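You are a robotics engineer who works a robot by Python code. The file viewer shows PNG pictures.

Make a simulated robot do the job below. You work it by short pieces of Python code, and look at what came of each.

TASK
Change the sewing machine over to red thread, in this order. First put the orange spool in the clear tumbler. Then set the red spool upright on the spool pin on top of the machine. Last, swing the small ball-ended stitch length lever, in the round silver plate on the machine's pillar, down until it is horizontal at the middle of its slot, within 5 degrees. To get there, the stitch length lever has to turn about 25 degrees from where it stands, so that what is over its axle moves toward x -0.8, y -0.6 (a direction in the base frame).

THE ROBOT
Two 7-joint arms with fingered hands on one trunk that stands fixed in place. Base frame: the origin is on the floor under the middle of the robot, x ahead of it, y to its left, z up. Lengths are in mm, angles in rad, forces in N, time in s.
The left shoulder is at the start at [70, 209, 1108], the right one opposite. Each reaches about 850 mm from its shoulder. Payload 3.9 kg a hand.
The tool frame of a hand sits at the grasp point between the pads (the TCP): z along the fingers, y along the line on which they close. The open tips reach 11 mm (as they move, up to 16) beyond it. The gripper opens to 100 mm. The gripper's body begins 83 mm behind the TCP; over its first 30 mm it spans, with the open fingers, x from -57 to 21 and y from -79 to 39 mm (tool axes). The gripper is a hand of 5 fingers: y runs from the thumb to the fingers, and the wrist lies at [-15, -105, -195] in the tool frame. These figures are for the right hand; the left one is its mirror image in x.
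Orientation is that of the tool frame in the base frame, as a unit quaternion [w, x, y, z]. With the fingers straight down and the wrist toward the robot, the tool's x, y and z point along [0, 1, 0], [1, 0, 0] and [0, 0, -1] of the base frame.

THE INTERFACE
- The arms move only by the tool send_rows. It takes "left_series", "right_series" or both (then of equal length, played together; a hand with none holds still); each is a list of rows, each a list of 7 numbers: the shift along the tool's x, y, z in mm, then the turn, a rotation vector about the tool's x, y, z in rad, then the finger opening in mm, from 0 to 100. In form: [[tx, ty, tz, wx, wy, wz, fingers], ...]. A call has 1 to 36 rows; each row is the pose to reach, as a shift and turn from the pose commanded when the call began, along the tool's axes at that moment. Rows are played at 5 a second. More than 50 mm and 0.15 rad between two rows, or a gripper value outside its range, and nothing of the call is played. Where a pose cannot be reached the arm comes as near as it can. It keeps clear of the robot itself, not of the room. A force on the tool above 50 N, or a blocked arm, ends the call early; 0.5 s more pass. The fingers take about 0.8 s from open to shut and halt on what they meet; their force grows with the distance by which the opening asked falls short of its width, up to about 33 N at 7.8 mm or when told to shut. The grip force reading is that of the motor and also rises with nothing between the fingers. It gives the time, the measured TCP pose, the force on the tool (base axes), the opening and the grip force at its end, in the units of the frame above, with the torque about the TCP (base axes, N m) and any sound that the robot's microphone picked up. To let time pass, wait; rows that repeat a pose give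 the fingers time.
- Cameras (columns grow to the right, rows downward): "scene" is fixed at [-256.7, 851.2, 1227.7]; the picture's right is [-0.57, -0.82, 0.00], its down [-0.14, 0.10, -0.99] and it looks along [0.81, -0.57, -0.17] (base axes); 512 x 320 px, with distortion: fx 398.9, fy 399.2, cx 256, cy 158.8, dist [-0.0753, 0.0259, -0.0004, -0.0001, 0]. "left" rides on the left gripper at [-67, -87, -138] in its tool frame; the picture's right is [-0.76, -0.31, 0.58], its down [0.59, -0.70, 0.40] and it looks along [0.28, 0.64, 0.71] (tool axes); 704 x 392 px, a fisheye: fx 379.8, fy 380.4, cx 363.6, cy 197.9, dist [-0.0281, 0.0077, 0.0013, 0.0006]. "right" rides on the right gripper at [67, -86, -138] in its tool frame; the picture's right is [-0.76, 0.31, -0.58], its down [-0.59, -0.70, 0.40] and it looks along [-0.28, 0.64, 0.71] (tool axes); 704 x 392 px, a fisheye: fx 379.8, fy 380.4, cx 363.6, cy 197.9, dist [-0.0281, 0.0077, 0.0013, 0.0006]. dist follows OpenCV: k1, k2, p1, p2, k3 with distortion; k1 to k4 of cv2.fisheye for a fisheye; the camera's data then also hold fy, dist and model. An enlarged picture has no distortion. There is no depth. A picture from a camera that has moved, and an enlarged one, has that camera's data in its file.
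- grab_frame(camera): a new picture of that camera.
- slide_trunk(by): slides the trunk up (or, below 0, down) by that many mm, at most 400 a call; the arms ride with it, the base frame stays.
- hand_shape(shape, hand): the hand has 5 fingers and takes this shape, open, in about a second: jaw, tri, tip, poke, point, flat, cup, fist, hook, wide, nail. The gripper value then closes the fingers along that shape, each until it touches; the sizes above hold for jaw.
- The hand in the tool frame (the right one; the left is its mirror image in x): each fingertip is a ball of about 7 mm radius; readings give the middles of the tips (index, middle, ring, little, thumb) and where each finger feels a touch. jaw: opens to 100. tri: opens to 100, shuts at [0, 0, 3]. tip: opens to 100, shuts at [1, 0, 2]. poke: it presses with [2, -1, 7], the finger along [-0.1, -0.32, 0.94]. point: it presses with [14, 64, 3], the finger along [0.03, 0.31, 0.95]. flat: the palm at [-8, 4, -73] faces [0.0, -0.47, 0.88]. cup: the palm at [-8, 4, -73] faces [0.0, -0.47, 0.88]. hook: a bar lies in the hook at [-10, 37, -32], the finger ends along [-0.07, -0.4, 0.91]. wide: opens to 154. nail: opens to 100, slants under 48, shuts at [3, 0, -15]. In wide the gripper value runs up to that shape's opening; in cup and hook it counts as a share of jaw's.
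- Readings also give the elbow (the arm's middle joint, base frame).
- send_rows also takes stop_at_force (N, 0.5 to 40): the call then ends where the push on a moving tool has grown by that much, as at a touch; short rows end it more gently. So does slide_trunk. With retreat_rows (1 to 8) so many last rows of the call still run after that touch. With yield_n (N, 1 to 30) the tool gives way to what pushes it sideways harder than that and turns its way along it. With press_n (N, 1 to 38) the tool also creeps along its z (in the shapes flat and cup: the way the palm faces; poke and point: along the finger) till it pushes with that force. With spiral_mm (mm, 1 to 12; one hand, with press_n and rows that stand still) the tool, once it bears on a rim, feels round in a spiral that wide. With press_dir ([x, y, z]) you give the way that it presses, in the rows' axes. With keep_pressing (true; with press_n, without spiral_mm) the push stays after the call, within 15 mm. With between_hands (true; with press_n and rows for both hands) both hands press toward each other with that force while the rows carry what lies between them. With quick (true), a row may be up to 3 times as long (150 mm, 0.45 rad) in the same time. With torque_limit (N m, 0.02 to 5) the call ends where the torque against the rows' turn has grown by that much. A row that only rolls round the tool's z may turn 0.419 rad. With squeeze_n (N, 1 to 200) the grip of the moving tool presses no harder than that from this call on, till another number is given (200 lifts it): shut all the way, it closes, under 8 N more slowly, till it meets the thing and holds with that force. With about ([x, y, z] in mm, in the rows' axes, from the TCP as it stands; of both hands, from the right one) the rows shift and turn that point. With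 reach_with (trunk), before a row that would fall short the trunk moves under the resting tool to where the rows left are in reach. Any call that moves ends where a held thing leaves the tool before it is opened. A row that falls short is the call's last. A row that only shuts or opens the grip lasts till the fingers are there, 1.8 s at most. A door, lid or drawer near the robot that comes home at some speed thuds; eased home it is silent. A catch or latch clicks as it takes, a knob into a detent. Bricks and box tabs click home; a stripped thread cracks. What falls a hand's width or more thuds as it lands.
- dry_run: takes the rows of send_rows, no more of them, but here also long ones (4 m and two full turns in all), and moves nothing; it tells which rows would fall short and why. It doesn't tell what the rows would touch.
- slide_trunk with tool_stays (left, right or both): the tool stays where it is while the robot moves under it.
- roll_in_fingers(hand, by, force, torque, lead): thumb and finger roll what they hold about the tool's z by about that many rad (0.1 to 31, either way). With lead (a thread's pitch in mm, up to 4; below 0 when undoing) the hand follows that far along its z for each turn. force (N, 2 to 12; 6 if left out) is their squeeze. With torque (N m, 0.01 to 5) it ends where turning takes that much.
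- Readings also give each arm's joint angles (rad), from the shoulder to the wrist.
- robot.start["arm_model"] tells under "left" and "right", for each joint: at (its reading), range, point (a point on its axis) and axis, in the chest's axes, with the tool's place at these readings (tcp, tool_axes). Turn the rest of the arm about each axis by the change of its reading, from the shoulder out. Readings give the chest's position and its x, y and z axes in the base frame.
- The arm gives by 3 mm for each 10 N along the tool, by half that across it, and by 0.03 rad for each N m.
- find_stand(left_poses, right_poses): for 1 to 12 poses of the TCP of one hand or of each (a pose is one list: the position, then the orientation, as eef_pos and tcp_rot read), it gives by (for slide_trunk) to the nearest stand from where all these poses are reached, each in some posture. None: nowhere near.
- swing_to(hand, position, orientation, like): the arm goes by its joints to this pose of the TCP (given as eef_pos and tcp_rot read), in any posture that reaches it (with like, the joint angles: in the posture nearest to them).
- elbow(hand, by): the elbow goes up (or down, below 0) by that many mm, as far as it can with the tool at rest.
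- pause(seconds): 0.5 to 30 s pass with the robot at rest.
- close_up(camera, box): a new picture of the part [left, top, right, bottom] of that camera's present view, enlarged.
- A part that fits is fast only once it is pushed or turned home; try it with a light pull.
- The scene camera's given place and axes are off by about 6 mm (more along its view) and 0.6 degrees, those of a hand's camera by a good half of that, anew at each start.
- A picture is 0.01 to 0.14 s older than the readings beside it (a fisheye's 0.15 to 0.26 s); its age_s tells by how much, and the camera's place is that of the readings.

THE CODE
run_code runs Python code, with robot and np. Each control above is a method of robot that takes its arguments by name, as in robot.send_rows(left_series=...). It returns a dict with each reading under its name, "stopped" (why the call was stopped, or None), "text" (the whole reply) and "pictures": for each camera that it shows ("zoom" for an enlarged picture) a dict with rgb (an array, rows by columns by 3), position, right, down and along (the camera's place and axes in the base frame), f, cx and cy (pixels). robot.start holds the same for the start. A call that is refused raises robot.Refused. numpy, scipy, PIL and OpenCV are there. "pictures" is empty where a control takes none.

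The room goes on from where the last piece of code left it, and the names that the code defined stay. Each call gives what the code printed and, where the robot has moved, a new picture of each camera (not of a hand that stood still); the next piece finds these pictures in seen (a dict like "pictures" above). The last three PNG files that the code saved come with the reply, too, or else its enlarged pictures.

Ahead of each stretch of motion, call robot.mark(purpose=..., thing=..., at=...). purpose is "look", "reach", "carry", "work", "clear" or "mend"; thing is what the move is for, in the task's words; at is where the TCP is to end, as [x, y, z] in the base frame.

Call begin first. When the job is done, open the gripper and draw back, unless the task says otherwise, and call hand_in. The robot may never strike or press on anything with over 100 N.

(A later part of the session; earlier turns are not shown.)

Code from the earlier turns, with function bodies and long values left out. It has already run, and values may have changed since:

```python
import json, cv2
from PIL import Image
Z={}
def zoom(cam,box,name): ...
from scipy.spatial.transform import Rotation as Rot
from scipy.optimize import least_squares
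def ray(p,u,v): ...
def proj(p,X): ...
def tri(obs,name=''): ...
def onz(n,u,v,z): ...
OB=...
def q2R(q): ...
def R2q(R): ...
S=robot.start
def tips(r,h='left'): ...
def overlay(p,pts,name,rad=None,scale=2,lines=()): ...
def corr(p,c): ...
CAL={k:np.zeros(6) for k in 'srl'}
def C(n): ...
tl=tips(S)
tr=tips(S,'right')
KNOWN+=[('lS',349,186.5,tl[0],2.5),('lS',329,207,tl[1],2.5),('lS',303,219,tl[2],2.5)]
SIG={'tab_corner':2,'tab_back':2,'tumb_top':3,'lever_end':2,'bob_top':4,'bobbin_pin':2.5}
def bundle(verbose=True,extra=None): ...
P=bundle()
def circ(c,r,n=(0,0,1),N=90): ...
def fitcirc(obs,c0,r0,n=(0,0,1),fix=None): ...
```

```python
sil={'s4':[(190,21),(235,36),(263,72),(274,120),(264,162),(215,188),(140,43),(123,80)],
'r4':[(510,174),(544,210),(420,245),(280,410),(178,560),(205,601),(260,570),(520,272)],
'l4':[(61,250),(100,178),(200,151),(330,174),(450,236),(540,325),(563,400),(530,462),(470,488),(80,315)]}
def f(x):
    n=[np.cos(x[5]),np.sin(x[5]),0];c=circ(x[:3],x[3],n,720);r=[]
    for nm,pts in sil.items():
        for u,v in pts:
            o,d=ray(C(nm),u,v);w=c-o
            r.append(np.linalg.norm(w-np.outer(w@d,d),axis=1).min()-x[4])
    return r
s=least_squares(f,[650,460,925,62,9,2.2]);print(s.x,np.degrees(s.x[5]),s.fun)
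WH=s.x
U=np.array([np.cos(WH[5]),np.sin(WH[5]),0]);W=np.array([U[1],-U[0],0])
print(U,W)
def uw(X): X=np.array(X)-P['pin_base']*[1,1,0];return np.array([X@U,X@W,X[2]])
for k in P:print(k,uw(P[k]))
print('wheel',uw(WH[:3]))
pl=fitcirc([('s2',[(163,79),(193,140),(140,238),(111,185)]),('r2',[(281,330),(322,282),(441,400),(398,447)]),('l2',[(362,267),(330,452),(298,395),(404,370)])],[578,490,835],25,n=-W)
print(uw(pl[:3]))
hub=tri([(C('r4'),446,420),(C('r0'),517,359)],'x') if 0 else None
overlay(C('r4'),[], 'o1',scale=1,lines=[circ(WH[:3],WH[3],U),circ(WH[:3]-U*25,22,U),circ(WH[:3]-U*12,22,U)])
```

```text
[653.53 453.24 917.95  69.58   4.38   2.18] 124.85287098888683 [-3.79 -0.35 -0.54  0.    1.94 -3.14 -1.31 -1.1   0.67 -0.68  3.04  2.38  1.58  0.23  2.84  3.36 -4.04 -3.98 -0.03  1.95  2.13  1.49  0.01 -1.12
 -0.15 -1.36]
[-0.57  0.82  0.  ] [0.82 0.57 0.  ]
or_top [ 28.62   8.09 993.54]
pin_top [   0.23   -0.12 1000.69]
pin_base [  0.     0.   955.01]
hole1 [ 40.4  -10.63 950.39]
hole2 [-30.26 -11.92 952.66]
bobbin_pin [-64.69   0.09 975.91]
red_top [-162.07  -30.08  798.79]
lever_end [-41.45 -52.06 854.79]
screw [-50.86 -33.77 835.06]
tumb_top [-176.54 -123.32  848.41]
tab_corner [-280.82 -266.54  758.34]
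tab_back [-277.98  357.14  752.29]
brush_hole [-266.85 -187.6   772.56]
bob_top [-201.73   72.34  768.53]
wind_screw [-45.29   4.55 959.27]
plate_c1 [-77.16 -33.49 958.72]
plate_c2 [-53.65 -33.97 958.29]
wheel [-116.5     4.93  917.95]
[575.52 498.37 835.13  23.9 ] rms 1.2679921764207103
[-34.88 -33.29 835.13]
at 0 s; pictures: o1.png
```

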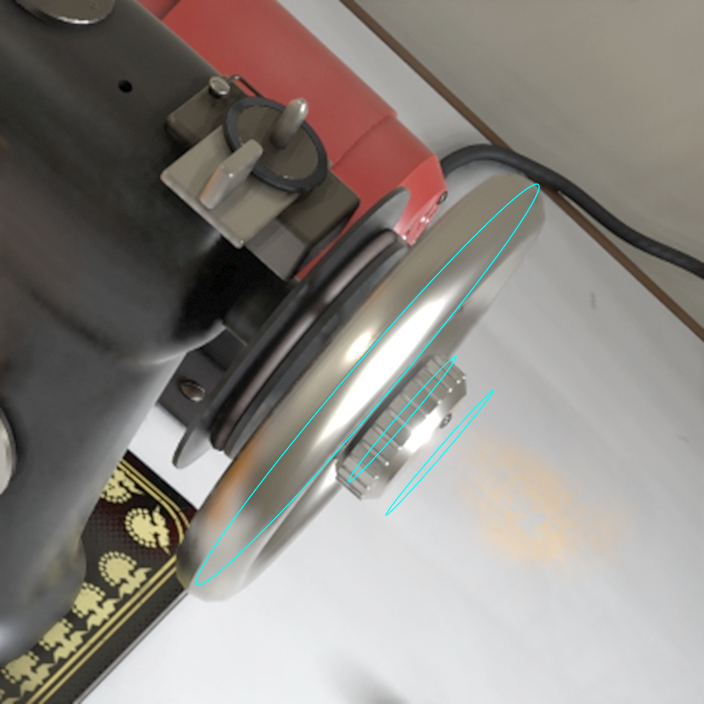

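```python
best=None
for R0 in (58,62,65):
  for dx in (-4,0,4):
    s=least_squares(f,[651+dx,454,918,R0,10,np.radians(126.5)],diff_step=1e-4)
    if best is None or s.cost<best.cost:best=s
s=best;print(s.x,np.degrees(s.x[5]),s.fun)
WH=s.x
U=np.array([np.cos(WH[5]),np.sin(WH[5]),0]);W=np.array([U[1],-U[0],0])
print(U,W)
for k in P:print(k,uw(P[k]))
print('wheel',uw(WH[:3]))
overlay(C('r4'),[], 'o1',scale=1,lines=[circ(WH[:3],WH[3],U),circ(WH[:3]-U*20,22,U),circ(WH[:3]-U*10,22,U)])
overlay(C('l4'),[], 'o2',scale=1,lines=[circ(WH[:3],WH[3],U),circ(WH[:3]-U*20,22,U),circ(WH[:3]-U*10,22,U)])
```

```text
[650.44 450.87 918.    61.72   8.38   2.19] 125.23316321047983 [-0.23  0.51 -1.09 -0.68  2.39 -0.42 -1.22 -1.75  1.16  0.02  0.06 -0.66 -0.23 -0.27 -0.66  0.69  0.88  0.28  0.26  0.46 -0.03 -0.33 -0.27 -0.24
  0.12  1.26]
[-0.58  0.82  0.  ] [0.82 0.58 0.  ]
or_top [ 28.56   8.28 993.54]
pin_top [   0.23   -0.11 1000.69]
pin_base [  0.     0.   955.01]
hole1 [ 40.47 -10.36 950.39]
hole2 [-30.18 -12.12 952.66]
bobbin_pin [-64.69  -0.34 975.91]
red_top [-161.87  -31.16  798.79]
lever_end [-41.1  -52.34 854.79]
screw [-50.63 -34.11 835.06]
tumb_top [-175.72 -124.49  848.41]
tab_corner [-279.05 -268.4   758.34]
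tab_back [-280.35  355.29  752.29]
brush_hole [-265.6  -189.37  772.56]
bob_top [-202.21   71.    768.53]
wind_screw [-45.32   4.24 959.27]
plate_c1 [-76.94 -34.   958.72]
plate_c2 [-53.43 -34.32 958.29]
wheel [-116.68    0.27  918.  ]
at 0 s; pictures: o1.png, o2.png
```

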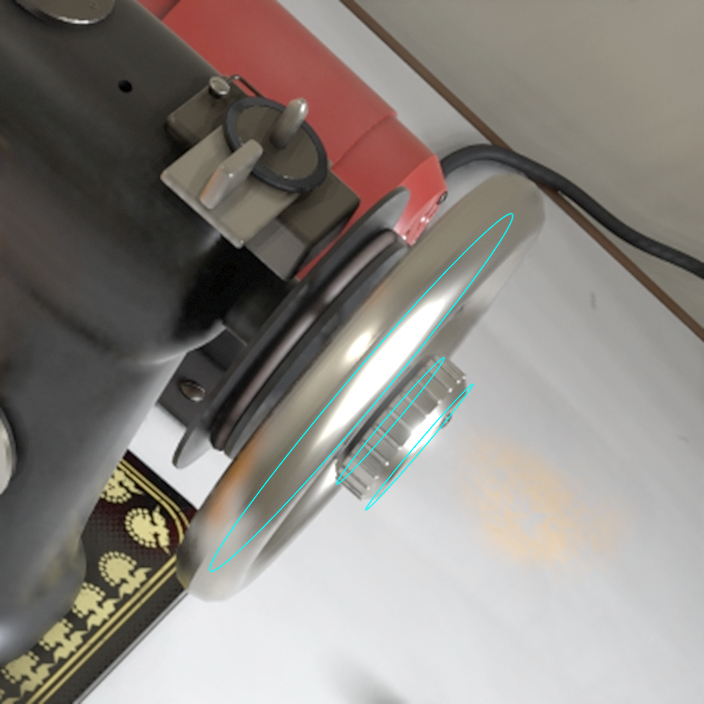

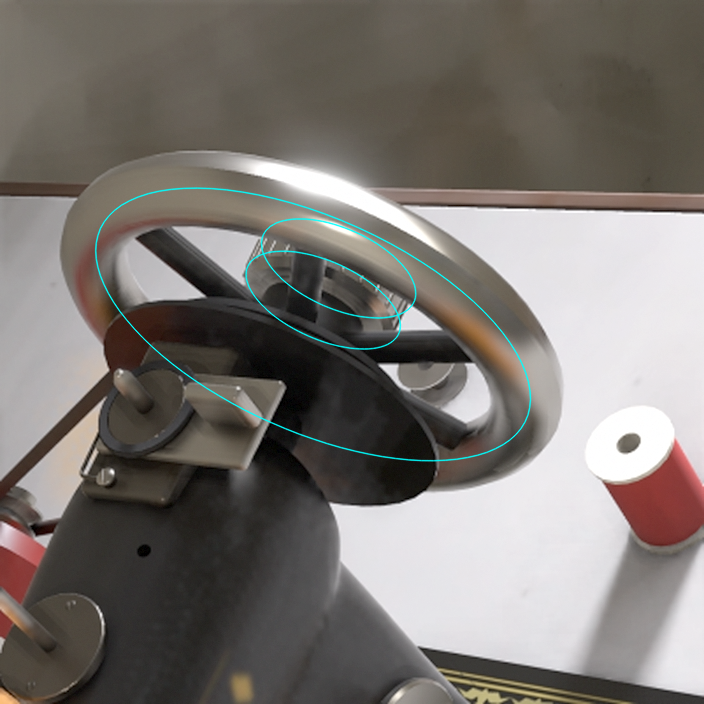

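```python
robot.mark(purpose='reach',thing='orange spool',at=[573,574,985])
r=robot.hand_shape(shape='tri',hand='left')
print(r['text'])
last=r
zoom('scene',[150,0,310,100],'s7')
```

```text
t: 0.9
left_eef_pos: [256.6, 534.2, 1240.5]
left_tcp_rot: [-0.001, 0.707, 0.707, 0.0]
left_ft_force: [-0.3, 0.3, 0.3]
left_torque: [-0.01, -0.03, 0.0]
left_opening: 99.8
left_grasp_force: 0.0
left_shape: tri
left_fingertips: [[-9.2, 54.6, 0.8], [8.7, 56.7, 4.2], [23.7, -15.7, -35.3], [35.2, -14.0, -41.8], [-0.5, -57.3, 2.9]]
left_joint angles: [2.73, -0.073, -1.724, 1.606, -2.834, 2.135, 0.791]
left_elbow: [183.5, 214.2, 1376.4]
right_eef_pos: [350.4, 100.0, 1260.6]
right_tcp_rot: [0.0, 0.432, 0.902, 0.0]
right_ft_force: [0.5, -0.4, 0.3]
right_torque: [-0.01, 0.01, 0.01]
right_opening: 100.0
right_grasp_force: 0.0
right_shape: jaw
right_fingertips: [[4.7, 54.7, 0.0], [-10.8, 56.9, 3.9], [-28.2, 57.3, -0.5], [-42.2, 52.6, -21.3], [0.5, -57.4, 2.7]]
right_joint angles: [2.543, 0.386, 1.632, 1.662, 1.604, 1.646, -2.878]
right_elbow: [224.7, -289.1, 1339.7]
trunk travel left (down, up): [-750.0, 90.0]
chest position: [0.4, -0.0, 1109.0]
chest axes: [[1.0, 0.0, 0.0], [0.0, 1.0, 0.0], [0.0, 0.0, 1.0]]
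s7 (320, 512, 3) {'position': array([-256.7,  851.2, 1227.7]), 'right': array([-0.57, -0.82,  0.  ]), 'down': array([-0.14,  0.1 , -0.99]), 'along': array([ 0.81, -0.57, -0.17]), 'f': 1247.6, 'cx': 338.9, 'cy': 504.0, 'age_s': 0.082}
at 1 s; pictures: scene, s7.png
```

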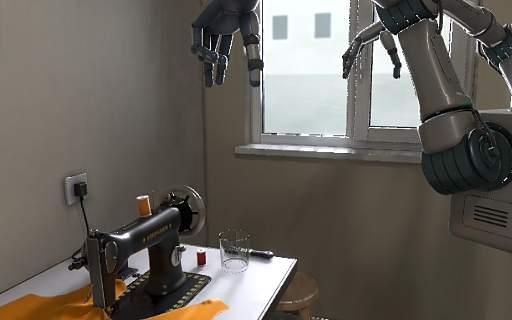

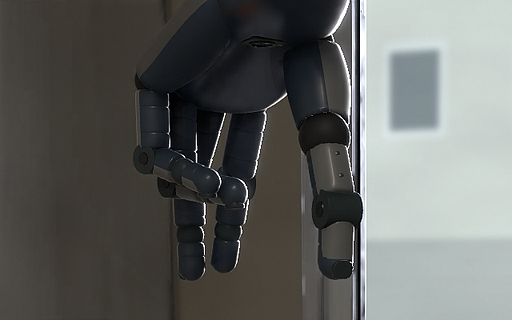

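```python
def toolray(n,u,v,r,h):
    o,d=ray(C(n),u,v);R=q2R(r[h+'_tcp_rot']);p=np.array(r[h+'_eef_pos'])
    o=R.T@(o-p);d=R.T@d
    if h=='right':o=o*[-1,1,1];d=d*[-1,1,1]
    return o,d
def tri2(rs):
    A=np.zeros((3,3));b=np.zeros(3)
    for o,d in rs:
        M=np.eye(3)-np.outer(d,d);A+=M;b+=M@o
    X=np.linalg.solve(A,b)
    return X,[round(float(np.linalg.norm(np.cross(X-o,d))),1) for o,d in rs]
for k,a,b in [('iMCP',(505,195),(315,303)),('iPIP',(468,368),(266,438)),('mPIP',(385,368),(216,436)),('tIP',(672,420),(606,490)),('tMCP',(648,265),(566,388)),('tCMC',(625,95),(512,255)),('ttip',(670,527),(597,568))]:
    print(k,*tri2([toolray('s5',a[0]/2,a[1]/2,S,'left'),toolray('s6',b[0]/2,b[1]/2,S,'right')]))
def atx(n,u,v,x):
    o,d=toolray(n,u,v,S,'left');return o+d*(x-o[0])/d[0]
for x in (35,42,48):
    print(x,'lMCP',atx('s7',150,85,x),'lPIP',atx('s7',153,160,x),'lDIP',atx('s7',183,171,x))
for x in (22,26,30):
    print(x,'rPIP',atx('s7',176,186,x))
print(toolray('s7',150,85,S,'left'),toolray('s6',150,150,S,'right'))
```

```text
iMCP [-12.56  30.84 -78.5 ] [0.0, 0.0]
iPIP [ -9.19  44.26 -37.88] [0.1, 0.1]
mPIP [  5.4   60.87 -39.08] [0.9, 0.9]
tIP [  0.37 -59.26 -20.43] [0.3, 0.3]
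tMCP [ -2.3  -45.81 -52.93] [1.2, 1.2]
tCMC [ -8.64 -27.54 -92.25] [1.0, 1.0]
ttip [  0.14 -58.04   2.96] [0.1, 0.1]
35 lMCP [ 35.    47.25 -82.39] lPIP [ 35.    46.17 -47.36] lDIP [ 35.    15.87 -40.11]
42 lMCP [ 42.    33.46 -80.14] lPIP [ 42.    32.41 -45.96] lDIP [ 42.     2.84 -38.89]
48 lMCP [ 48.    21.64 -78.21] lPIP [ 48.    20.61 -44.77] lDIP [ 48.    -8.32 -37.85]
22 rPIP [ 22.    47.66 -35.71]
26 rPIP [ 26.    40.11 -35.1 ]
30 rPIP [ 30.    32.57 -34.49]
(array([ 321.66, -517.48,    9.8 ]), array([-0.45,  0.88, -0.14])) (array([-972.16,   -2.56,   29.9 ]), array([ 0.99,  0.04, -0.11]))
at 1 s; pictures: none, as the robot has not moved
```

```python
def hand_caps(op):
    t=op/100.
    yt=7+op/2
    L=lambda a,b:np.array(a,float)*(1-t)+np.array(b,float)*t
    iP=L((-9,26,-33),(-9,44.3,-38));mP=L((7,38,-33),(6,61,-39))
    tM=L((-2,-34,-50),(-2.3,-46,-53));tI=L((0,-27,-15),(0.4,-59,-20.4))
    caps=[((-12.5,31,-78.5),iP,10.5),(iP,(-9,yt,2),8.5),((5,33,-80),mP,10.5),(mP,(9,yt,4),8.5),
     ((23,30,-78),(26,38,-35),10.5),((26,38,-35),(24,-16,-35),8.5),((46,27,-79),(45,28,-45),11),((45,28,-45),(35,-14,-42),8.5),
     ((-8,-27,-92),tM,15),(tM,tI,12),(tI,(0,-yt,3),9),
     ((-10,28,-82),(-5,-35,-120),14),((44,24,-82),(42,-35,-115),14),((15,28,-82),(15,-35,-120),16),
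     ((15,-62,-138),(15,-105,-195),46),((-67,-87,-138),(-50,-90,-160),24)]
    pts=[];rad=[]
    for a,b,r in caps:
        a=np.array(a,float);b=np.array(b,float);n=int(np.linalg.norm(b-a)/5)+2
        for s in np.linspace(0,1,n):pts.append(a+(b-a)*s);rad.append(r)
    return np.array(pts),np.array(rad)
def UWs(X):
    X=np.atleast_2d(X)-P['pin_base']*[1,1,0];return X@U,X@W,X[:,2]
def fromuw(u,w,z): return P['pin_base']*[1,1,0]+u*U+w*W+np.array([0,0,z])
def box(a,lo,hi):
    q=np.maximum(np.array(lo)-a,a-np.array(hi));return np.linalg.norm(np.maximum(q,0),axis=1)+np.minimum(q.max(1),0)
TUM=np.array([584.,331.,848.5]);TAB=756.
def sdf(X):
    u,w,z=UWs(X);a=np.stack([u,w,z],1);rr=np.hypot(w,z-918)
    d={}
    d['wheel']=np.minimum(np.hypot(rr-62,u+116.7)-8.5,box(np.stack([u,rr],1),[-122,-99],[-90,60]))
    d['hub']=box(np.stack([u,rr],1),[-138,-99],[-116,23])
    d['arm']=box(np.stack([u,rr],1),[-80,-99],[230,37])
    d['pillar']=np.minimum(box(a,[-72,-35,750],[0,35,918]),box(a,[-85,-50,750],[15,50,790]))
    d['winder']=box(a,[-80,-35,940],[-42,15,977])
    d['bed']=box(a,[-115,-90,750],[280,90,768])
    d['pin']=box(np.stack([np.hypot(u,w),z],1),[-9,940],[2.3,1001])
    rt_=np.linalg.norm(X[:,:2]-TUM[:2],axis=1)
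    d['tumbler']=box(np.stack([rt_,z],1),[37,750],[41,TUM[2]])
    d['table']=z-TAB
    return d
def clear(p,R,op,skip=(),extra=None):
    pts,rad=hand_caps(op)
    if extra is not None: pts=np.vstack([pts,extra[0]]);rad=np.r_[rad,extra[1]]
    X=p+pts@R.T
    return {k:round(float((v-rad).min()),1) for k,v in sdf(X).items() if k not in skip}
R0=np.array([[0,1,0],[1,0,0],[0,0,-1.]]).T
def ori(yaw,roll=0,pitch=0):
    # yaw: heading of tool y in base (deg); roll>0: hand leans to its index side; pitch>0: hand leans to thumb side
    return Rot.from_euler('z',yaw,degrees=True).as_matrix()@R0@Rot.from_euler('x',-pitch,degrees=True).as_matrix()@Rot.from_euler('y',roll,degrees=True).as_matrix()
print(ori(0,20)[:,2],ori(0,0,20)[:,2])
RED=np.array([651.2,395.8,798.4])
for roll in (0,10,15,20,25,30,35,40):
    row=[]
    for yaw in range(-30,121,15):
        R=ori(yaw,roll);p=RED-[0,0,15]-R@[0,0,3]
        c=clear(p,R,46);k=min(c,key=c.get);row.append('%5.0f%s'%(c[k],k[:2]))
    print(roll,*row)
print(list(range(-30,121,15)))
```

```text
[ 0.    0.34 -0.94] [ 0.34  0.   -0.94]
0   -56wh   -47wh   -43wh   -30wh   -21wh   -21wh   -18wh   -20wh   -12wh   -10wh    -8wh
10   -47wh   -38wh   -24wh    -9wh    -5wh   -11wh   -15wh   -16wh   -14wh    -9wh    -9wh
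15   -39wh   -26wh   -12wh    -5tu    -4tu    -6wh   -10wh   -12wh   -11wh    -8wh    -8wh
20   -28wh   -15wh    -7tu    -7tu    -5tu    -1wh    -6wh    -8wh    -8wh    -6wh    -8wh
25   -17wh   -10tu   -11tu    -9tu    -5tu    -0tu    -1wh    -4wh    -5wh    -4wh    -7wh
30   -11tu   -16tu   -15tu   -11tu    -4tu    -0tu     3wh    -0wh    -2wh    -3wh    -5wh
35   -16tu   -16tu   -17tu   -12tu    -4tu     0tu     7wh     3wh     0wh    -1wh    -4wh
40   -16tu   -16tu   -16tu   -13tu    -3tu     1tu     9tu     6wh     3wh     1wh    -3wh
[-30, -15, 0, 15, 30, 45, 60, 75, 90, 105, 120]
at 1 s; pictures: none, as the robot has not moved
```

```python
for pitch in (-10,0,10,20):
  print('pitch',pitch,'   yaw',list(range(30,136,15)))
  for roll in (0,15,25,30,35,40,45,50):
    row=[]
    for yaw in range(30,136,15):
        R=ori(yaw,roll,pitch);p=RED-[0,0,14]-R@[0,0,3]
        c=clear(p,R,44);k=min(c,key=c.get);row.append('%5.0f%s'%(c[k],k[:2]))
    print('%3d'%roll,*row)
AM=S['arm_model']['left']
AP=np.array(AM['point']);AA=np.array(AM['axis']);AA/=np.linalg.norm(AA,axis=1)[:,None];Q0=np.array(AM['at']);RNG=np.array(AM['range'])
def fk(q,chest=(0.4,0,1109.)):
    R=np.eye(3);t=np.zeros(3);pts=[]
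    for i in range(7):
        pts.append(R@AP[i]+t+chest)
        Ri=Rot.from_rotvec(AA[i]*(q[i]-Q0[i])).as_matrix()
        t=t+R@(AP[i]-Ri@AP[i]);R=R@Ri
    return R@np.array(AM['tcp'])+t+chest,R@np.array(AM['tool_axes']).T,np.array(pts)
def ik(p,R,q0,chest=(0.4,0,1109.),w=3):
    def f(q):
        a,b,_=fk(q,chest);return np.r_[a-p,300*Rot.from_matrix(b@R.T).as_rotvec(),w*(q-q0)]
    s=least_squares(f,np.clip(q0,RNG[:,0]+.03,RNG[:,1]-.03),bounds=(RNG[:,0]+.02,RNG[:,1]-.02))
    return s.x,np.linalg.norm(s.fun[:6])
print(fk(Q0)[0])
```

```text
pitch -10    yaw [30, 45, 60, 75, 90, 105, 120, 135]
  0   -27wh   -23wh   -23wh   -19wh   -20wh   -24wh   -17wh   -20wh
 15    -2hu    -7wh   -15wh   -17wh   -18wh   -19wh   -18wh   -22wh
 25     2tu     4wh    -5wh   -11wh   -15wh   -17wh   -17wh   -21wh
 30     2tu     4tu     0wh    -6wh   -12wh   -15wh   -17wh   -22wh
 35     1tu     4tu     4wh    -2wh    -8wh   -12wh   -17wh   -23wh
 40     1tu     4tu     9wh     2wh    -5wh   -10wh   -14wh   -23wh
 45     0tu     5tu     9ta     6wh    -1wh    -8wh   -13wh   -19wh
 50    -0tu     5tu     9ta     9ta     2wh    -5wh   -12wh   -19wh
pitch 0    yaw [30, 45, 60, 75, 90, 105, 120, 135]
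  0   -21wh   -21wh   -18wh   -21wh   -13wh   -10wh    -8wh    -6wh
 15    -4tu    -6wh   -11wh   -12wh   -11wh    -8wh    -9wh   -11wh
 25    -5tu     0tu    -2wh    -4wh    -5wh    -4wh    -7wh   -13wh
 30    -4tu     1tu     2wh    -1wh    -2wh    -3wh    -6wh   -13wh
 35    -4tu     1tu     7wh     2wh     0wh    -1wh    -4wh   -13wh
 40    -3tu     1tu     9tu     6wh     2wh     0wh    -3wh   -14wh
 45    -3tu     2tu    10tu    10wh     5wh     2wh    -2wh   -15wh
 50    -3tu     2tu    11tu    14ta     8wh     4wh    -0wh   -13wh
pitch 10    yaw [30, 45, 60, 75, 90, 105, 120, 135]
  0   -21wh   -19wh   -21wh   -13wh    -3wh    -0wh     1wh    -2tu
 15   -13tu    -7tu    -5wh    -3wh     1wh     2wh    -0wh    -1wh
 25   -12tu    -3tu     2wh     3wh     5wh     5wh     0wh    -4wh
 30   -12tu    -2tu     6tu     6wh     7wh     7wh     1wh    -4wh
 35   -10tu    -1tu     6tu     9wh     9wh     8wh     2wh    -4wh
 40    -9tu    -1tu     8tu    13wh    11wh     9wh     4wh    -4wh
 45    -7tu    -0tu     9tu    14ta    14wh    10wh     6wh    -3wh
 50    -6tu     0tu    10tu    14ta    14ta    12wh     7wh    -4wh
pitch 20    yaw [30, 45, 60, 75, 90, 105, 120, 135]
  0   -22wh   -19wh   -12tu    -0tu    -1tu     0tu     1tu    -4tu
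 15   -14tu   -13tu    -1tu     6tu     7tu     7wh     6wh     6wh
 25   -17tu    -8tu     3tu    10ta    10ta     8wh     6wh     4wh
 30   -17tu    -5tu     5tu    10ta    10ta    10ta     6wh     3wh
 35   -16tu    -3tu     6tu    10ta    10ta    10ta     7wh     2wh
 40   -16tu    -2tu     7tu    10ta    10ta    10ta     8wh     2wh
 45   -14tu    -1tu     8tu    10ta    10ta    10ta     9wh     3wh
 50   -10tu     0tu     9tu    10ta    10ta    10ta    10ta     4wh
[ 256.8  533.5 1240.8]
at 1 s; pictures: none, as the robot has not moved
```

```python
res=[]
for pitch in (0,5,10,15):
  for roll in (20,25,30,35,40,45):
    for yaw in range(45,91,5):
        R=ori(yaw,roll,pitch);p=RED-[0,0,14]-R@[0,0,3]
        c=clear(p,R,42);k=min(c,key=c.get)
        wr=p+R@[15,-105,-195]
        res.append((c[k],k,yaw,roll,pitch,np.hypot(wr[0]-70,wr[1]-209),np.linalg.norm(wr-[70,209,1109]),c['wheel'],c['tumbler']))
for pitch in (0,5,10,15):
    for x in sorted([x for x in res if x[5]<622 and x[4]==pitch],reverse=True)[:5]:print([round(a,1) if not isinstance(a,str) else a for a in x])
for yaw,roll,pitch in [(55,35,0),(60,35,5),(65,30,10),(70,25,15)]:
    R=ori(yaw,roll,pitch);p=RED-[0,0,14]-R@[0,0,3]
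    print(yaw,roll,pitch,robot.find_stand(left_poses=[list(map(float,p))+R2q(R)])['text'])
    for cz in (1109,1000,900):
        q,e=ik(p,R,Q0,(0.4,0,cz),w=1);print('   ',cz,q,round(e,1),fk(q,(0.4,0,cz))[2][3])
```

```text
[6.7, 'wheel', 60, 35, 0, np.float64(618.1), np.float64(636.9), 6.7, 8.8]
[6.7, 'tumbler', 55, 40, 0, np.float64(616.8), np.float64(638.0), 13.6, 6.7]
[6.0, 'tumbler', 55, 35, 0, np.float64(605.4), np.float64(624.7), 8.5, 6.0]
[4.6, 'tumbler', 50, 45, 0, np.float64(613.3), np.float64(637.5), 21.2, 4.6]
[4.1, 'tumbler', 50, 40, 0, np.float64(603.2), np.float64(625.0), 15.8, 4.1]
[7.8, 'tumbler', 60, 35, 5, np.float64(610.0), np.float64(631.6), 8.7, 7.8]
[6.5, 'tumbler', 55, 45, 5, np.float64(619.9), np.float64(646.5), 20.6, 6.5]
[5.7, 'tumbler', 55, 40, 5, np.float64(608.4), np.float64(632.6), 15.3, 5.7]
[4.9, 'tumbler', 55, 35, 5, np.float64(596.4), np.float64(618.5), 10.1, 4.9]
[4.2, 'wheel', 60, 30, 5, np.float64(596.9), np.float64(616.8), 4.2, 6.8]
[10.2, 'tumbler', 65, 35, 10, np.float64(617.2), np.float64(641.4), 10.3, 10.2]
[8.0, 'tumbler', 60, 40, 10, np.float64(615.9), np.float64(642.8), 16.1, 8.0]
[7.0, 'tumbler', 60, 35, 10, np.float64(602.7), np.float64(627.5), 11.1, 7.0]
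[6.0, 'wheel', 65, 30, 10, np.float64(603.0), np.float64(625.6), 6.0, 9.0]
[5.9, 'tumbler', 60, 30, 10, np.float64(589.1), np.float64(612.2), 6.5, 5.9]
[9.8, 'tumbler', 65, 35, 15, np.float64(611.6), np.float64(639.5), 13.5, 9.8]
[9.2, 'wheel', 70, 30, 15, np.float64(611.8), np.float64(637.4), 9.2, 11.9]
[8.5, 'tumbler', 65, 30, 15, np.float64(596.9), np.float64(623.2), 9.1, 8.5]
[7.6, 'tumbler', 60, 40, 15, np.float64(609.9), np.float64(640.6), 18.7, 7.6]
[6.6, 'wheel', 75, 25, 15, np.float64(610.7), np.float64(634.5), 6.6, 13.5]
55 35 0 by: None
    1109 [ 0.95 -0.19 -2.55  0.9  -1.87  1.72  2.98] 40.2 [317.66 170.79 962.99]
    1000 [ 1.2  -0.17 -2.47  0.72 -2.1   1.83  2.98] 0.1 [346.09 176.86 917.07]
    900 [ 1.52 -0.28 -1.96  0.7  -2.59  1.75  2.94] 0.0 [354.95 154.68 897.3 ]
60 35 5 by: None
    1109 [ 0.93 -0.22 -2.55  0.97 -1.94  1.76  2.98] 63.8 [312.99 162.   957.8 ]
    1000 [ 1.13 -0.2  -2.55  0.83 -2.12  1.89  2.98] 18.2 [339.26 168.41 900.07]
    900 [ 1.43 -0.22 -2.25  0.65 -2.46  1.89  2.98] 0.0 [356.15 167.05 877.49]
65 30 10 by: None
    1109 [ 0.89 -0.25 -2.55  1.11 -1.92  1.77  2.98] 87.8 [305.75 153.29 949.52]
    1000 [ 1.07 -0.25 -2.55  1.   -2.12  1.88  2.98] 41.3 [330.93 153.61 886.07]
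    900 [ 1.29 -0.2  -2.55  0.8  -2.26  1.99  2.98] 6.6 [351.67 167.3  844.62]
70 25 15 by: None
    1109 [ 1.55 -0.04 -0.26  0.51 -0.33 -1.51  1.92] 0.1 [ 358.01  206.23 1074.86]
    1000 [ 1.04 -0.29 -2.55  1.13 -2.12  1.88  2.98] 67.8 [324.97 143.49 878.19]
    900 [ 1.23 -0.26 -2.55  0.99 -2.27  1.97  2.98] 31.1 [344.74 149.66 828.27]
at 1 s; pictures: scene
```

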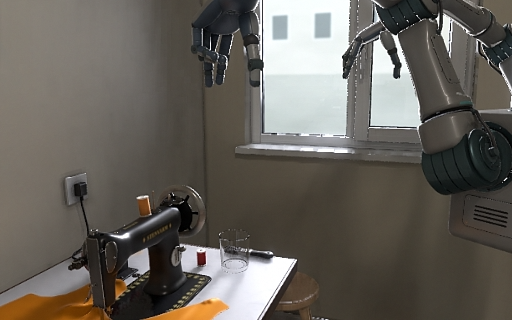

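```python
for q4 in (0.04,0.2,0.3,0.4,0.5,0.7,0.9):
    q=Q0.copy();q[3]=q4;pts=fk(q)[2];print(q4,np.linalg.norm(pts[5]-pts[1]))
import time
t0=time.time()
for roll,pitch in [(0,0),(15,0),(25,0),(35,0),(0,20),(15,20),(25,10)]:
    row=[]
    for yaw in (15,30,45,60,75,90,105):
        R=ori(yaw,roll,pitch);p=RED-[0,0,14]-R@[0,0,3]
        t=robot.find_stand(left_poses=[list(map(float,p))+R2q(R)])
        wr=p+R@[15,-105,-195]
        row.append('%6s(%3.0f)'%(t['by'],np.hypot(wr[0]-70,wr[1]-209)))
    print(roll,pitch,*row,round(time.time()-t0))
```

```text
0.04 626.0450102813804
0.2 627.8036455621759
0.3 626.8753641496227
0.4 624.3896423825427
0.5 620.3528064318901
0.7 607.6708337233838
0.9 588.9586675351843
0 0 -100.0(507) -100.0(505) -100.0(511) -100.0(526) -100.0(547) -100.0(572)   None(599) 1
15 0 -100.0(505) -100.0(519) -100.0(540) -100.0(566) -100.0(594)   None(623)   None(651) 2
25 0 -100.0(506) -100.0(530) -100.0(560) -100.0(593)   None(625)   None(656)   None(684) 3
35 0 -100.0(510) -100.0(543) -100.0(580)   None(618)   None(655)   None(687)   None(715) 4
0 20    0.0(446)    0.0(445)    0.0(460) -100.0(488) -100.0(525) -100.0(567)   None(610) 5
15 20    0.0(444)    0.0(462) -100.0(492) -100.0(531) -100.0(574)   None(618)   None(661) 6
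25 10    0.0(476) -100.0(502) -100.0(536) -100.0(575)   None(615)   None(653)   None(688) 7
at 1 s; pictures: scene
```

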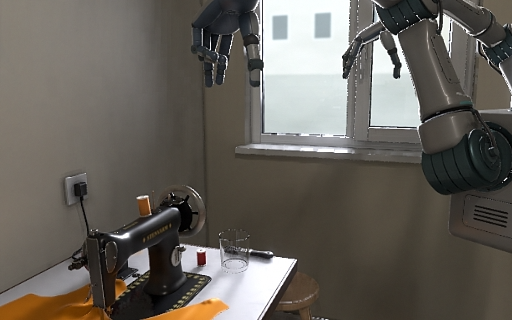

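```python
from scipy.spatial.transform import Slerp
CMD={'p':np.array(S['left_eef_pos'],float),'R':q2R(S['left_tcp_rot'])}
def mkrows(poses,p0=None,Rc=None):
    p0=CMD['p'] if p0 is None else p0;Rc=CMD['R'] if Rc is None else Rc
    return [[float(x) for x in np.r_[Rc.T@(p-p0),Rot.from_matrix(Rc.T@R).as_rotvec(),op]] for p,R,op in poses]
def seg(a,b,n,ease=False):
    sl=Slerp([0,1],Rot.from_matrix([a[1],b[1]]));out=[]
    for i in range(1,n+1):
        s=i/n
        if ease:s=s*s*(3-2*s)
        out.append((a[0]+(b[0]-a[0])*s,sl(s).as_matrix(),a[2]+(b[2]-a[2])*s))
    return out
cur=(CMD['p'],CMD['R'],100)
for yaw,roll,pitch in [(55,35,0),(60,35,5),(60,30,10),(65,25,15),(80,10,20)]:
    R=ori(yaw,roll,pitch);p=RED-[0,0,14]-R@[0,0,3]
    a=(np.array([573,574,1040.]),ori(35),46);b=(np.array([584,331,1000.]),ori(45,20),46)
    path=seg(cur,a,10)+seg(a,b,8)+seg(b,(p,R,42),8)
    t=robot.dry_run(left_series=mkrows(path));print(yaw,roll,pitch,t['text'],'\n')
```

```text
55 35 0 left hand would fall short: row 17, 18, 19, 20, 21, 22, 23, 24, 25, 26 (row 17: the arm would meet the robot's body; short by 31.0 mm and 0.052 rad; another posture of the arm reaches the last pose; with reach_with the robot looks for a place from which the rows are in reach)
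left fingertips at the last pose, as now bent (base frame): [[690.0, 435.0, 781.0], [677.0, 447.0, 789.0], [644.0, 382.0, 829.0], [640.0, 386.0, 840.0], [618.0, 348.0, 784.0]] 

60 35 5 left hand would fall short: row 17, 18, 19, 20, 21, 22, 23, 24, 25, 26 (row 17: the arm would meet the robot's body; short by 31.0 mm and 0.052 rad; the last pose is in reach with the trunk moved by -50.0 mm; with reach_with the robot looks for a place from which the rows are in reach)
left fingertips at the last pose, as now bent (base frame): [[687.0, 439.0, 786.0], [672.0, 448.0, 793.0], [644.0, 378.0, 827.0], [639.0, 381.0, 839.0], [622.0, 345.0, 779.0]] 

60 30 10 left hand would fall short: row 17, 18, 19, 20, 21, 22, 23, 24, 25, 26 (row 17: the arm would meet the robot's body; short by 31.0 mm and 0.052 rad; another posture of the arm reaches the last pose; with reach_with the robot looks for a place from which the rows are in reach)
left fingertips at the last pose, as now bent (base frame): [[686.0, 438.0, 792.0], [672.0, 448.0, 798.0], [638.0, 377.0, 826.0], [632.0, 379.0, 836.0], [623.0, 346.0, 774.0]] 

65 25 15 left hand would fall short: row 17, 18, 19, 20, 21, 22, 23, 24, 25, 26 (row 17: the arm would meet the robot's body; short by 31.0 mm and 0.052 rad; another posture of the arm reaches the last pose; with reach_with the robot looks for a place from which the rows are in reach)
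left fingertips at the last pose, as now bent (base frame): [[682.0, 440.0, 797.0], [666.0, 448.0, 802.0], [635.0, 374.0, 823.0], [628.0, 376.0, 833.0], [627.0, 345.0, 769.0]] 

80 10 20 left hand would fall short: row 17, 18, 19, 20, 21, 22, 23, 24, 25, 26 (row 17: the arm would meet the robot's body; short by 31.0 mm and 0.052 rad; another posture of the arm reaches the last pose; with reach_with the robot looks for a place from which the rows are in reach)
left fingertips at the last pose, as now bent (base frame): [[669.0, 444.0, 804.0], [651.0, 450.0, 804.0], [629.0, 370.0, 818.0], [619.0, 370.0, 826.0], [642.0, 342.0, 764.0]]
at 1 s; pictures: scene
```

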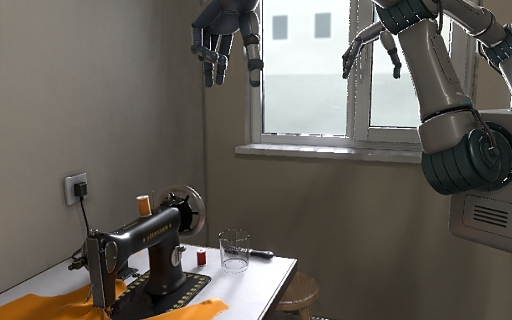

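```python
rng=np.random.default_rng(0)
def allik(p,R,chest,N=120):
    out=[]
    for i in range(N):
        q0=rng.uniform(RNG[:,0],RNG[:,1])
        q,e=ik(p,R,q0,chest,w=0.3)
        if e<1:
            pts=fk(q,chest)[2];sh,el,wr=pts[1],pts[3],pts[5]
            a=(wr-sh)/np.linalg.norm(wr-sh);dn=np.array([0,0,-1.]);dn-=a*(dn@a);dn/=np.linalg.norm(dn);lf=np.cross(dn,a)*-1
            if lf[1]<0:lf=-lf
            sw=np.degrees(np.arctan2((el-sh)@lf,(el-sh)@dn))%360
            out.append((np.sign(q[5]),sw,q,el))
    out.sort(key=lambda x:(x[0],x[1]));lastk=None
    for s_,sw,q,el in out:
        k=(s_,int(sw//25))
        if k!=lastk:print('  sw %4.0f'%sw,q,el.round())
        lastk=k
    return out
print('start');_=allik(CMD['p'],CMD['R'],(0.4,0,1109),40)
print('orange');_=allik(np.array([573,574,980.]),ori(35),(0.4,0,1109),50)
R=ori(58,35,3);p=RED-[0,0,14]-R@[0,0,3]
print('red');_=allik(p,R,(0.4,0,1000),60)
```

```text
start
  sw  196 [ 2.95 -0.08 -1.53  1.6   1.46 -1.91 -0.89] [ 128.  215. 1393.]
  sw  209 [ 2.77 -0.08 -1.69  1.6  -2.84  2.09  0.83] [ 173.  216. 1380.]
  sw  229 [ 2.51 -0.01 -1.92  1.6  -2.84  2.44  0.5 ] [ 232.  232. 1348.]
orange
  sw   69 [ 0.94  1.31  2.55  1.38 -1.66 -1.6   1.03] [ 158.  483. 1076.]
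  sw   83 [ 1.66  1.4   1.66  1.38 -1.55 -1.43  1.03] [ 147.  488. 1118.]
  sw  111 [ 2.7   1.19  0.28  1.38 -1.3  -1.08  0.98] [ 145.  473. 1200.]
  sw  157 [ 2.69  0.65 -0.31  1.38 -0.56 -0.58  0.55] [ 193.  391. 1298.]
  sw  180 [ 2.56  0.4  -0.54  1.38  0.2  -0.49  0.02] [ 234.  336. 1311.]
  sw  200 [ 2.41  0.21 -0.75  1.38  0.9  -0.59 -0.39] [ 273.  289. 1300.]
  sw  300 [ 1.32  0.01 -2.06  1.38  2.84 -1.74 -0.05] [ 353.  238. 1051.]
  sw  334 [ 1.01  0.26 -2.45  1.38 -2.84 -2.01  0.36] [314. 301. 983.]
  sw   77 [ 1.27  1.38  2.12  1.38  0.67  1.5  -2.98] [ 151.  487. 1100.]
  sw  109 [ 2.68  1.21  0.32  1.38  1.23  1.11 -2.75] [ 145.  475. 1196.]
  sw  145 [ 2.74  0.79 -0.18  1.38  1.95  0.69 -2.76] [ 175.  418. 1280.]
  sw  223 [ 2.19  0.04 -1.02  1.38 -2.1   0.82  2.17] [ 312.  245. 1264.]
  sw  229 [ 2.13  0.   -1.1   1.38 -2.02  0.89  2.12] [ 321.  236. 1251.]
  sw  306 [ 1.26  0.04 -2.13  1.38 -1.32  1.79  2.04] [ 348.  246. 1036.]
  sw  329 [ 1.05  0.22 -2.4   1.38 -1.08  1.98  2.15] [321. 291. 989.]
red
  sw   74 [ 1.38  0.41  1.88  0.68 -1.91 -2.28  1.77] [343. 298. 956.]
  sw   80 [ 1.42  0.42  1.77  0.68 -1.83 -2.26  1.78] [343. 299. 963.]
  sw  101 [ 1.56  0.42  1.36  0.68 -1.52 -2.14  1.8 ] [345. 299. 991.]
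  sw  127 [ 1.72  0.35  0.87  0.68 -1.18 -1.95  1.76] [ 349.  285. 1022.]
  sw  154 [ 1.82  0.21  0.41  0.68 -0.83 -1.76  1.67] [ 352.  258. 1044.]
  sw  179 [ 1.85  0.06  0.    0.68 -0.48 -1.6   1.55] [ 355.  227. 1052.]
  sw  272 [ 1.48 -0.3  -1.6   0.68  1.19 -1.53  1.06] [353. 151. 974.]
  sw   80 [ 1.42  0.42  1.76  0.68 -0.3   2.26 -2.98] [343. 300. 964.]
  sw  118 [ 1.67  0.38  1.05  0.68  0.49  2.02 -2.71] [ 348.  292. 1012.]
  sw  126 [ 1.71  0.35  0.9   0.68  0.65  1.97 -2.67] [ 349.  286. 1021.]
  sw  161 [ 1.84  0.18  0.3   0.68  1.35  1.71 -2.55] [ 353.  251. 1047.]
  sw  180 [ 1.85  0.06 -0.01  0.68  1.73  1.59 -2.54] [ 355.  226. 1052.]
  sw  273 [ 1.47 -0.31 -1.61  0.68 -2.84  1.53 -2.98] [353. 150. 973.]
at 1 s; pictures: none, as the robot has not moved
```

```python
ORG=np.array([573.1,574.0,993.4])
Rg=ori(35,0)
p1=np.array([560,565,1185.])
for like in ([2.69,0.65,-0.31,1.38,-0.56,-0.58,0.55],[2.74,0.9,-0.05,1.38,-1,-0.85,0.8],[2.7,1.19,0.28,1.38,-1.3,-1.08,0.98]):
    q1,e=ik(p1,Rg,np.array(like),w=1)
    print(q1,e,fk(q1)[2][3])
    for s_ in np.linspace(0,1,9):
        a,b,pts=fk(Q0+(q1-Q0)*s_);print('    ',a.round(),b[:,2],pts[3].round())
```

```text
[ 2.86  0.57 -0.19  1.06 -0.29 -1.18  0.55] 0.008000382988120022 [ 164.87  369.45 1330.64]
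     [ 257.  534. 1241.] [ 0.  0. -1.] [ 182.  217. 1376.]
     [ 333.  597. 1222.] [ 0.12  0.28 -0.95] [ 182.  240. 1374.]
     [ 420.  648. 1227.] [ 0.29  0.5  -0.82] [ 182.  263. 1371.]
     [ 493.  683. 1248.] [ 0.4   0.64 -0.66] [ 181.  284. 1366.]
     [ 537.  708. 1267.] [ 0.38  0.73 -0.57] [ 179.  303. 1360.]
     [ 555.  720. 1264.] [ 0.29  0.73 -0.61] [ 177.  322. 1354.]
     [ 561.  704. 1235.] [ 0.19  0.61 -0.77] [ 174.  339. 1346.]
     [ 564.  650. 1199.] [ 0.1   0.34 -0.94] [ 170.  354. 1339.]
     [ 560.  565. 1185.] [ 0.  0. -1.] [ 165.  369. 1331.]
[ 2.87  0.78  0.12  1.06 -0.64 -1.34  0.75] 0.007758122060785483 [ 154.76  408.14 1301.34]
     [ 257.  534. 1241.] [ 0.  0. -1.] [ 182.  217. 1376.]
     [ 334.  598. 1202.] [ 0.08  0.25 -0.97] [ 183.  248. 1373.]
     [ 427.  644. 1185.] [ 0.24  0.44 -0.87] [ 182.  277. 1367.]
     [ 512.  672. 1191.] [ 0.36  0.57 -0.74] [ 181.  303. 1360.]
     [ 568.  688. 1205.] [ 0.38  0.65 -0.65] [ 178.  328. 1350.]
     [ 593.  692. 1210.] [ 0.32  0.66 -0.68] [ 174.  350. 1339.]
     [ 595.  675. 1198.] [ 0.21  0.54 -0.81] [ 169.  371. 1328.]
     [ 585.  630. 1183.] [ 0.11  0.3  -0.95] [ 163.  390. 1315.]
     [ 560.  565. 1185.] [ 0.  0. -1.] [ 155.  408. 1301.]
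[ 2.79  0.95  0.46  1.06 -0.89 -1.52  0.88] 0.00794378466234191 [ 156.91  435.26 1267.34]
     [ 257.  534. 1241.] [ 0.  0. -1.] [ 182.  217. 1376.]
     [ 338.  597. 1181.] [ 0.03  0.22 -0.97] [ 186.  254. 1371.]
     [ 441.  635. 1144.] [ 0.19  0.4  -0.9 ] [ 188.  288. 1361.]
     [ 539.  650. 1136.] [ 0.33  0.52 -0.79] [ 189.  319. 1349.]
     [ 607.  653. 1148.] [ 0.38  0.59 -0.71] [ 187.  347. 1335.]
     [ 636.  650. 1162.] [ 0.33  0.6  -0.73] [ 183.  372. 1320.]
     [ 632.  635. 1167.] [ 0.23  0.49 -0.84] [ 177.  395. 1304.]
     [ 606.  604. 1170.] [ 0.12  0.27 -0.96] [ 168.  416. 1286.]
     [ 560.  565. 1185.] [ 0.  0. -1.] [ 157.  435. 1267.]
at 1 s; pictures: none, as the robot has not moved
```

```python
for roll in (0,10,20,30):
  for pitch in (-10,0,10):
    R=ori(40,roll,pitch);best=None
    for dep in range(0,50,2):
        ok=[]
        for dx in range(-16,17,4):
            for dy in range(-12,13,2):
                p=TUM+ori(40)@[dx,dy,0]-[0,0,dep]-R@[0,0,3]
                c=clear(p,R,34)
                if min(c.values())>=3:ok.append((min(c.values()),dx,dy))
        if not ok:break
        best=(dep,max(ok))
    print(roll,pitch,best,clear(ORG-[0,0,9]-R@[0,0,3],R,46))
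```

```text
0 -10 None {'wheel': 104.3, 'hub': 138.3, 'arm': 25.0, 'pillar': 57.5, 'winder': 59.8, 'bed': 201.7, 'pin': 22.4, 'tumbler': 224.1, 'table': 213.7}
0 0 None {'wheel': 104.9, 'hub': 140.0, 'arm': 23.9, 'pillar': 62.3, 'winder': 59.4, 'bed': 206.9, 'pin': 22.6, 'tumbler': 220.8, 'table': 218.9}
0 10 None {'wheel': 105.6, 'hub': 139.1, 'arm': 18.8, 'pillar': 57.5, 'winder': 58.0, 'bed': 202.2, 'pin': 22.4, 'tumbler': 217.9, 'table': 214.2}
10 -10 None {'wheel': 103.9, 'hub': 137.8, 'arm': 26.2, 'pillar': 56.1, 'winder': 59.6, 'bed': 202.1, 'pin': 22.4, 'tumbler': 224.1, 'table': 214.1}
10 0 None {'wheel': 104.4, 'hub': 139.5, 'arm': 23.9, 'pillar': 61.0, 'winder': 57.4, 'bed': 207.3, 'pin': 22.6, 'tumbler': 220.8, 'table': 219.3}
10 10 None {'wheel': 102.6, 'hub': 139.1, 'arm': 18.8, 'pillar': 57.5, 'winder': 54.5, 'bed': 202.2, 'pin': 22.4, 'tumbler': 217.6, 'table': 214.2}
20 -10 None {'wheel': 99.5, 'hub': 137.5, 'arm': 24.7, 'pillar': 54.7, 'winder': 57.3, 'bed': 200.6, 'pin': 21.1, 'tumbler': 224.1, 'table': 212.6}
20 0 None {'wheel': 97.3, 'hub': 138.8, 'arm': 23.9, 'pillar': 59.6, 'winder': 53.9, 'bed': 205.8, 'pin': 22.6, 'tumbler': 220.7, 'table': 217.8}
20 10 None {'wheel': 89.7, 'hub': 136.0, 'arm': 18.8, 'pillar': 57.5, 'winder': 50.6, 'bed': 202.2, 'pin': 22.4, 'tumbler': 210.5, 'table': 214.2}
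30 -10 None {'wheel': 82.4, 'hub': 129.7, 'arm': 23.3, 'pillar': 53.5, 'winder': 53.5, 'bed': 199.1, 'pin': 18.5, 'tumbler': 221.7, 'table': 211.1}
30 0 None {'wheel': 75.2, 'hub': 122.5, 'arm': 23.9, 'pillar': 58.4, 'winder': 49.4, 'bed': 204.3, 'pin': 20.0, 'tumbler': 205.5, 'table': 216.3}
30 10 None {'wheel': 66.8, 'hub': 114.2, 'arm': 18.8, 'pillar': 57.5, 'winder': 44.4, 'bed': 202.2, 'pin': 22.3, 'tumbler': 187.6, 'table': 214.2}
at 1 s; pictures: none, as the robot has not moved
```

```python
robot.mark(purpose='reach',thing='orange spool',at=[573,574,985])
Rg=ori(35,0)
r=robot.swing_to(hand='left',position=[573.,574.,1175.],orientation=R2q(Rg),like=[2.87,0.8,0.15,1.03,-0.66,-1.34,0.77])
print(r['text']);last=r
```

```text
t: 6.6
left_eef_pos: [572.9, 574.3, 1176.3]
left_tcp_rot: [-0.001, 0.461, 0.887, 0.002]
left_ft_force: [-0.3, -0.7, -0.5]
left_torque: [0.01, 0.01, 0.02]
left_opening: 99.8
left_grasp_force: 0.1
left_shape: tri
left_fingertips: [[-9.2, 54.6, 0.8], [8.7, 56.7, 4.2], [23.9, -16.4, -39.9], [32.5, -15.4, -50.2], [-0.5, -57.3, 2.9]]
left_joint angles: [2.786, 0.773, 0.152, 0.988, -0.625, -1.321, 0.71]
left_elbow: [169.1, 405.5, 1293.8]
right_eef_pos: [350.5, 100.0, 1260.6]
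right_tcp_rot: [0.0, 0.432, 0.902, 0.0]
right_ft_force: [0.8, -1.3, 0.3]
right_torque: [-0.02, 0.03, -0.01]
right_opening: 100.0
right_grasp_force: 0.1
right_shape: jaw
right_fingertips: [[4.7, 54.7, 0.0], [-10.8, 56.9, 3.9], [-28.2, 57.3, -0.5], [-42.2, 52.6, -21.3], [0.5, -57.4, 2.7]]
right_joint angles: [2.543, 0.386, 1.632, 1.662, 1.604, 1.646, -2.878]
right_elbow: [224.7, -289.1, 1339.7]
trunk travel left (down, up): [-750.0, 90.0]
chest position: [0.4, -0.1, 1109.0]
chest axes: [[1.0, 0.0, 0.0], [0.0, 1.0, 0.0001], [0.0, -0.0001, 1.0]]
at 7 s; pictures: scene, left
```

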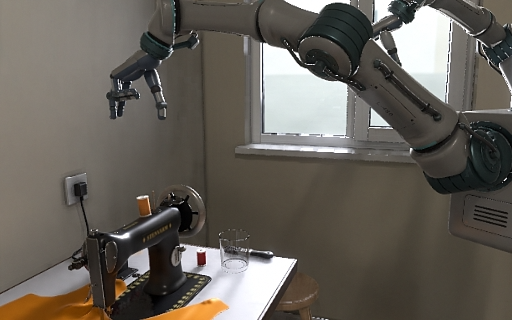

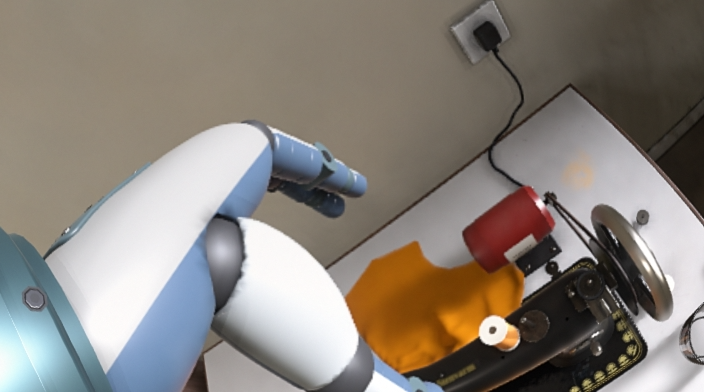

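```python
def zoom(cam,box,name,quiet=True):
    r=robot.close_up(camera=cam,box=[int(round(b)) for b in box])
    p=r['pictures']['zoom'];Z[name]=p
    im=(255*(p['rgb']/255.)**0.8).astype(np.uint8)
    Image.fromarray(im).save(name+'.png')
    print(name,p['rgb'].shape,p['f'],p['cx'],p['cy'],p['position'])
    return p
Z['lA']=seen['left']
zoom('left',[470,285,560,375],'l5')
zoom('left',[545,255,635,345],'l6')
zoom('scene',[90,50,202,130],'s8')
for n in ('l5','l6'):
    for k in P:
        uv=proj(C(n),P[k])[0]
        if (uv>0).all() and (uv<704).all():print(n,k,uv)
r1=last
print(proj(C('s8'),tips(last)))
```

```text
l5 (704, 704, 3) 2087.1 -613.7 -492.0 [ 540.3  468.1 1312.2]
l6 (704, 704, 3) 1653.4 -869.6 -210.7 [ 540.3  468.1 1312.2]
s8 (320, 512, 3) 1561.1 692.2 432.6 [-256.7  851.2 1227.7]
l5 or_top [144.51 266.96]
l5 pin_top [340.81 214.9 ]
l5 pin_base [419.06 262.48]
l5 hole1 [233.52 457.5 ]
l5 hole2 [663.6  240.76]
l5 wind_screw [674.66  77.28]
l6 hole2 [142.28 369.79]
l6 bobbin_pin [262.   184.92]
l6 lever_end [397.84 597.39]
l6 screw [376.75 498.5 ]
l6 wind_screw [151.03 240.28]
l6 plate_c1 [498.82 347.09]
l6 plate_c2 [360.65 419.4 ]
[[155.41 252.66]
 [131.04 260.69]
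 [222.53 180.26]
 [209.47 160.02]
 [320.48 262.58]]
at 7 s; pictures: l5.png, l6.png, s8.png
```

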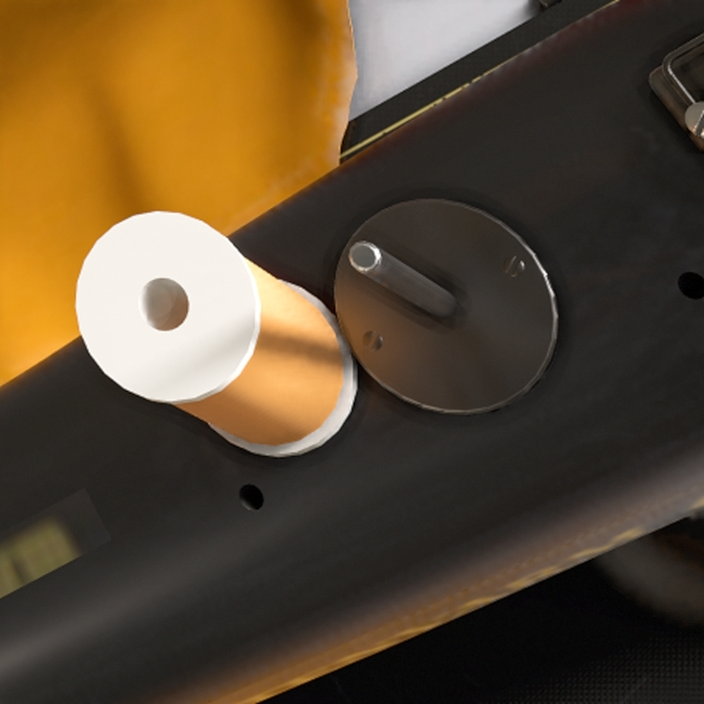

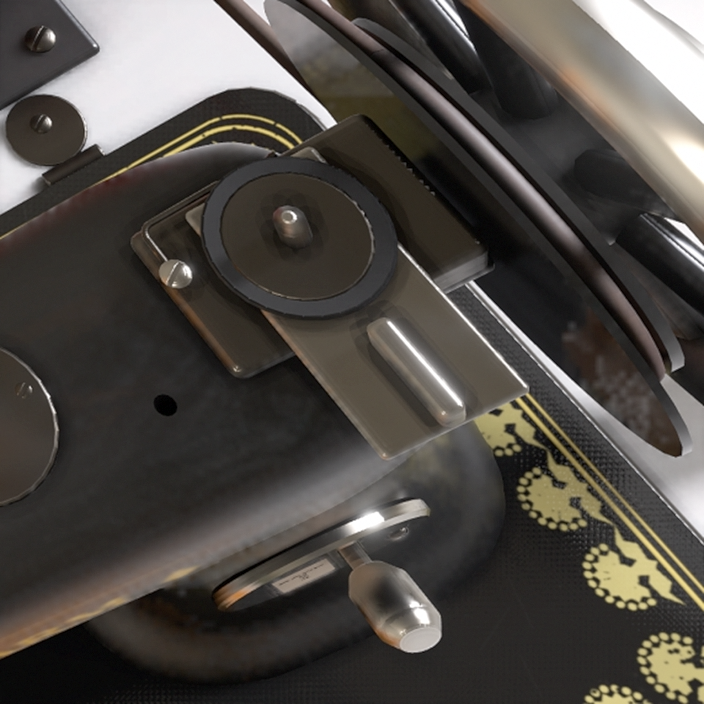

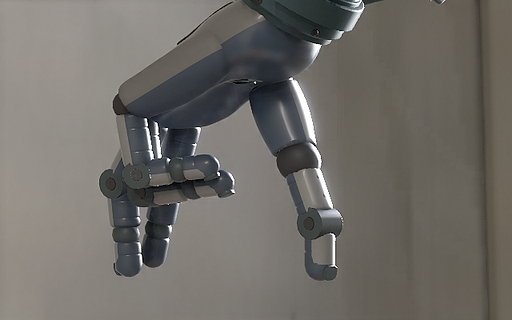

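```python
OB['or_top']+=[('l5',164,304)]
OB['pin_top']+=[('l5',364.5,256.5)]
OB['pin_base']+=[('l5',443,304)]
OB['hole1']+=[('l5',251,497)]
OB['hole2']+=[('l5',692,285),('l6',165,405)]
OB['bobbin_pin']+=[('l6',288,217)]
OB['wind_screw']+=[('l6',176,272)]
OB['plate_c1']+=[('l6',529,388)]
OB['plate_c2']+=[('l6',386,459)]
OB['lever_end']+=[('l6',421,639)]
OB['screw']+=[('l6',400,533)]
OB['tab_back']+=[('lA',570,84)]
OB['bob_top']+=[('lA',643,217)]
tl=tips(last)
KNOWN+=[('s8',155,255,tl[0],2),('s8',128,264,tl[1],2),('s8',223,184,tl[2],2.5),('s8',207,165,tl[3],2.5),('s8',319,268,tl[4],2.5)]
P=bundle()
```

```text
plate_c2 r4 [-0.48 -3.  ]
  known s8 [-3.14  0.97]
cost 29.869220094212665
s [-2.62  0.73 -1.13] [0.72 3.21 1.14]
r [-2.58 -7.68  4.18] [ 0.73 -6.7  -0.46]
l [-4.38 -2.99  7.05] [ 5.96  2.75 -2.31]
or_top [570.21 573.   997.03] [0.96 0.82 0.85]
pin_top [ 579.16  545.37 1004.35] [0.98 0.84 0.85]
pin_base [579.2  545.11 959.41] [1.01 0.89 0.92]
hole1 [548.31 572.06 954.59] [0.96 0.87 0.9 ]
hole2 [586.27 513.95 957.35] [1.06 0.93 0.92]
bobbin_pin [615.45 492.97 980.17] [1.19 0.97 1.07]
red_top [644.91 397.15 806.68] [1.72 1.38 1.52]
lever_end [559.4  482.28 861.55] [1.31 1.14 1.27]
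screw [579.58 484.75 841.83] [1.27 1.15 1.23]
tumb_top [578.13 333.42 855.35] [1.77 1.5  1.79]
tab_corner [520.1  168.57 767.46] [4.07 3.49 4.02]
tab_back [1015.52  517.77  764.14] [7.9  2.93 5.98]
brush_hole [576.12 224.17 781.37] [2.8  2.28 2.24]
bob_top [748.72 422.17 777.59] [3.57 1.77 3.69]
wind_screw [608.07 510.93 963.85] [1.11 0.94 0.94]
plate_c1 [594.85 464.17 963.59] [1.16 1.01 0.95]
plate_c2 [581.49 482.98 963.12] [1.11 0.98 1.01]
at 7 s; pictures: none, as the robot has not moved
```

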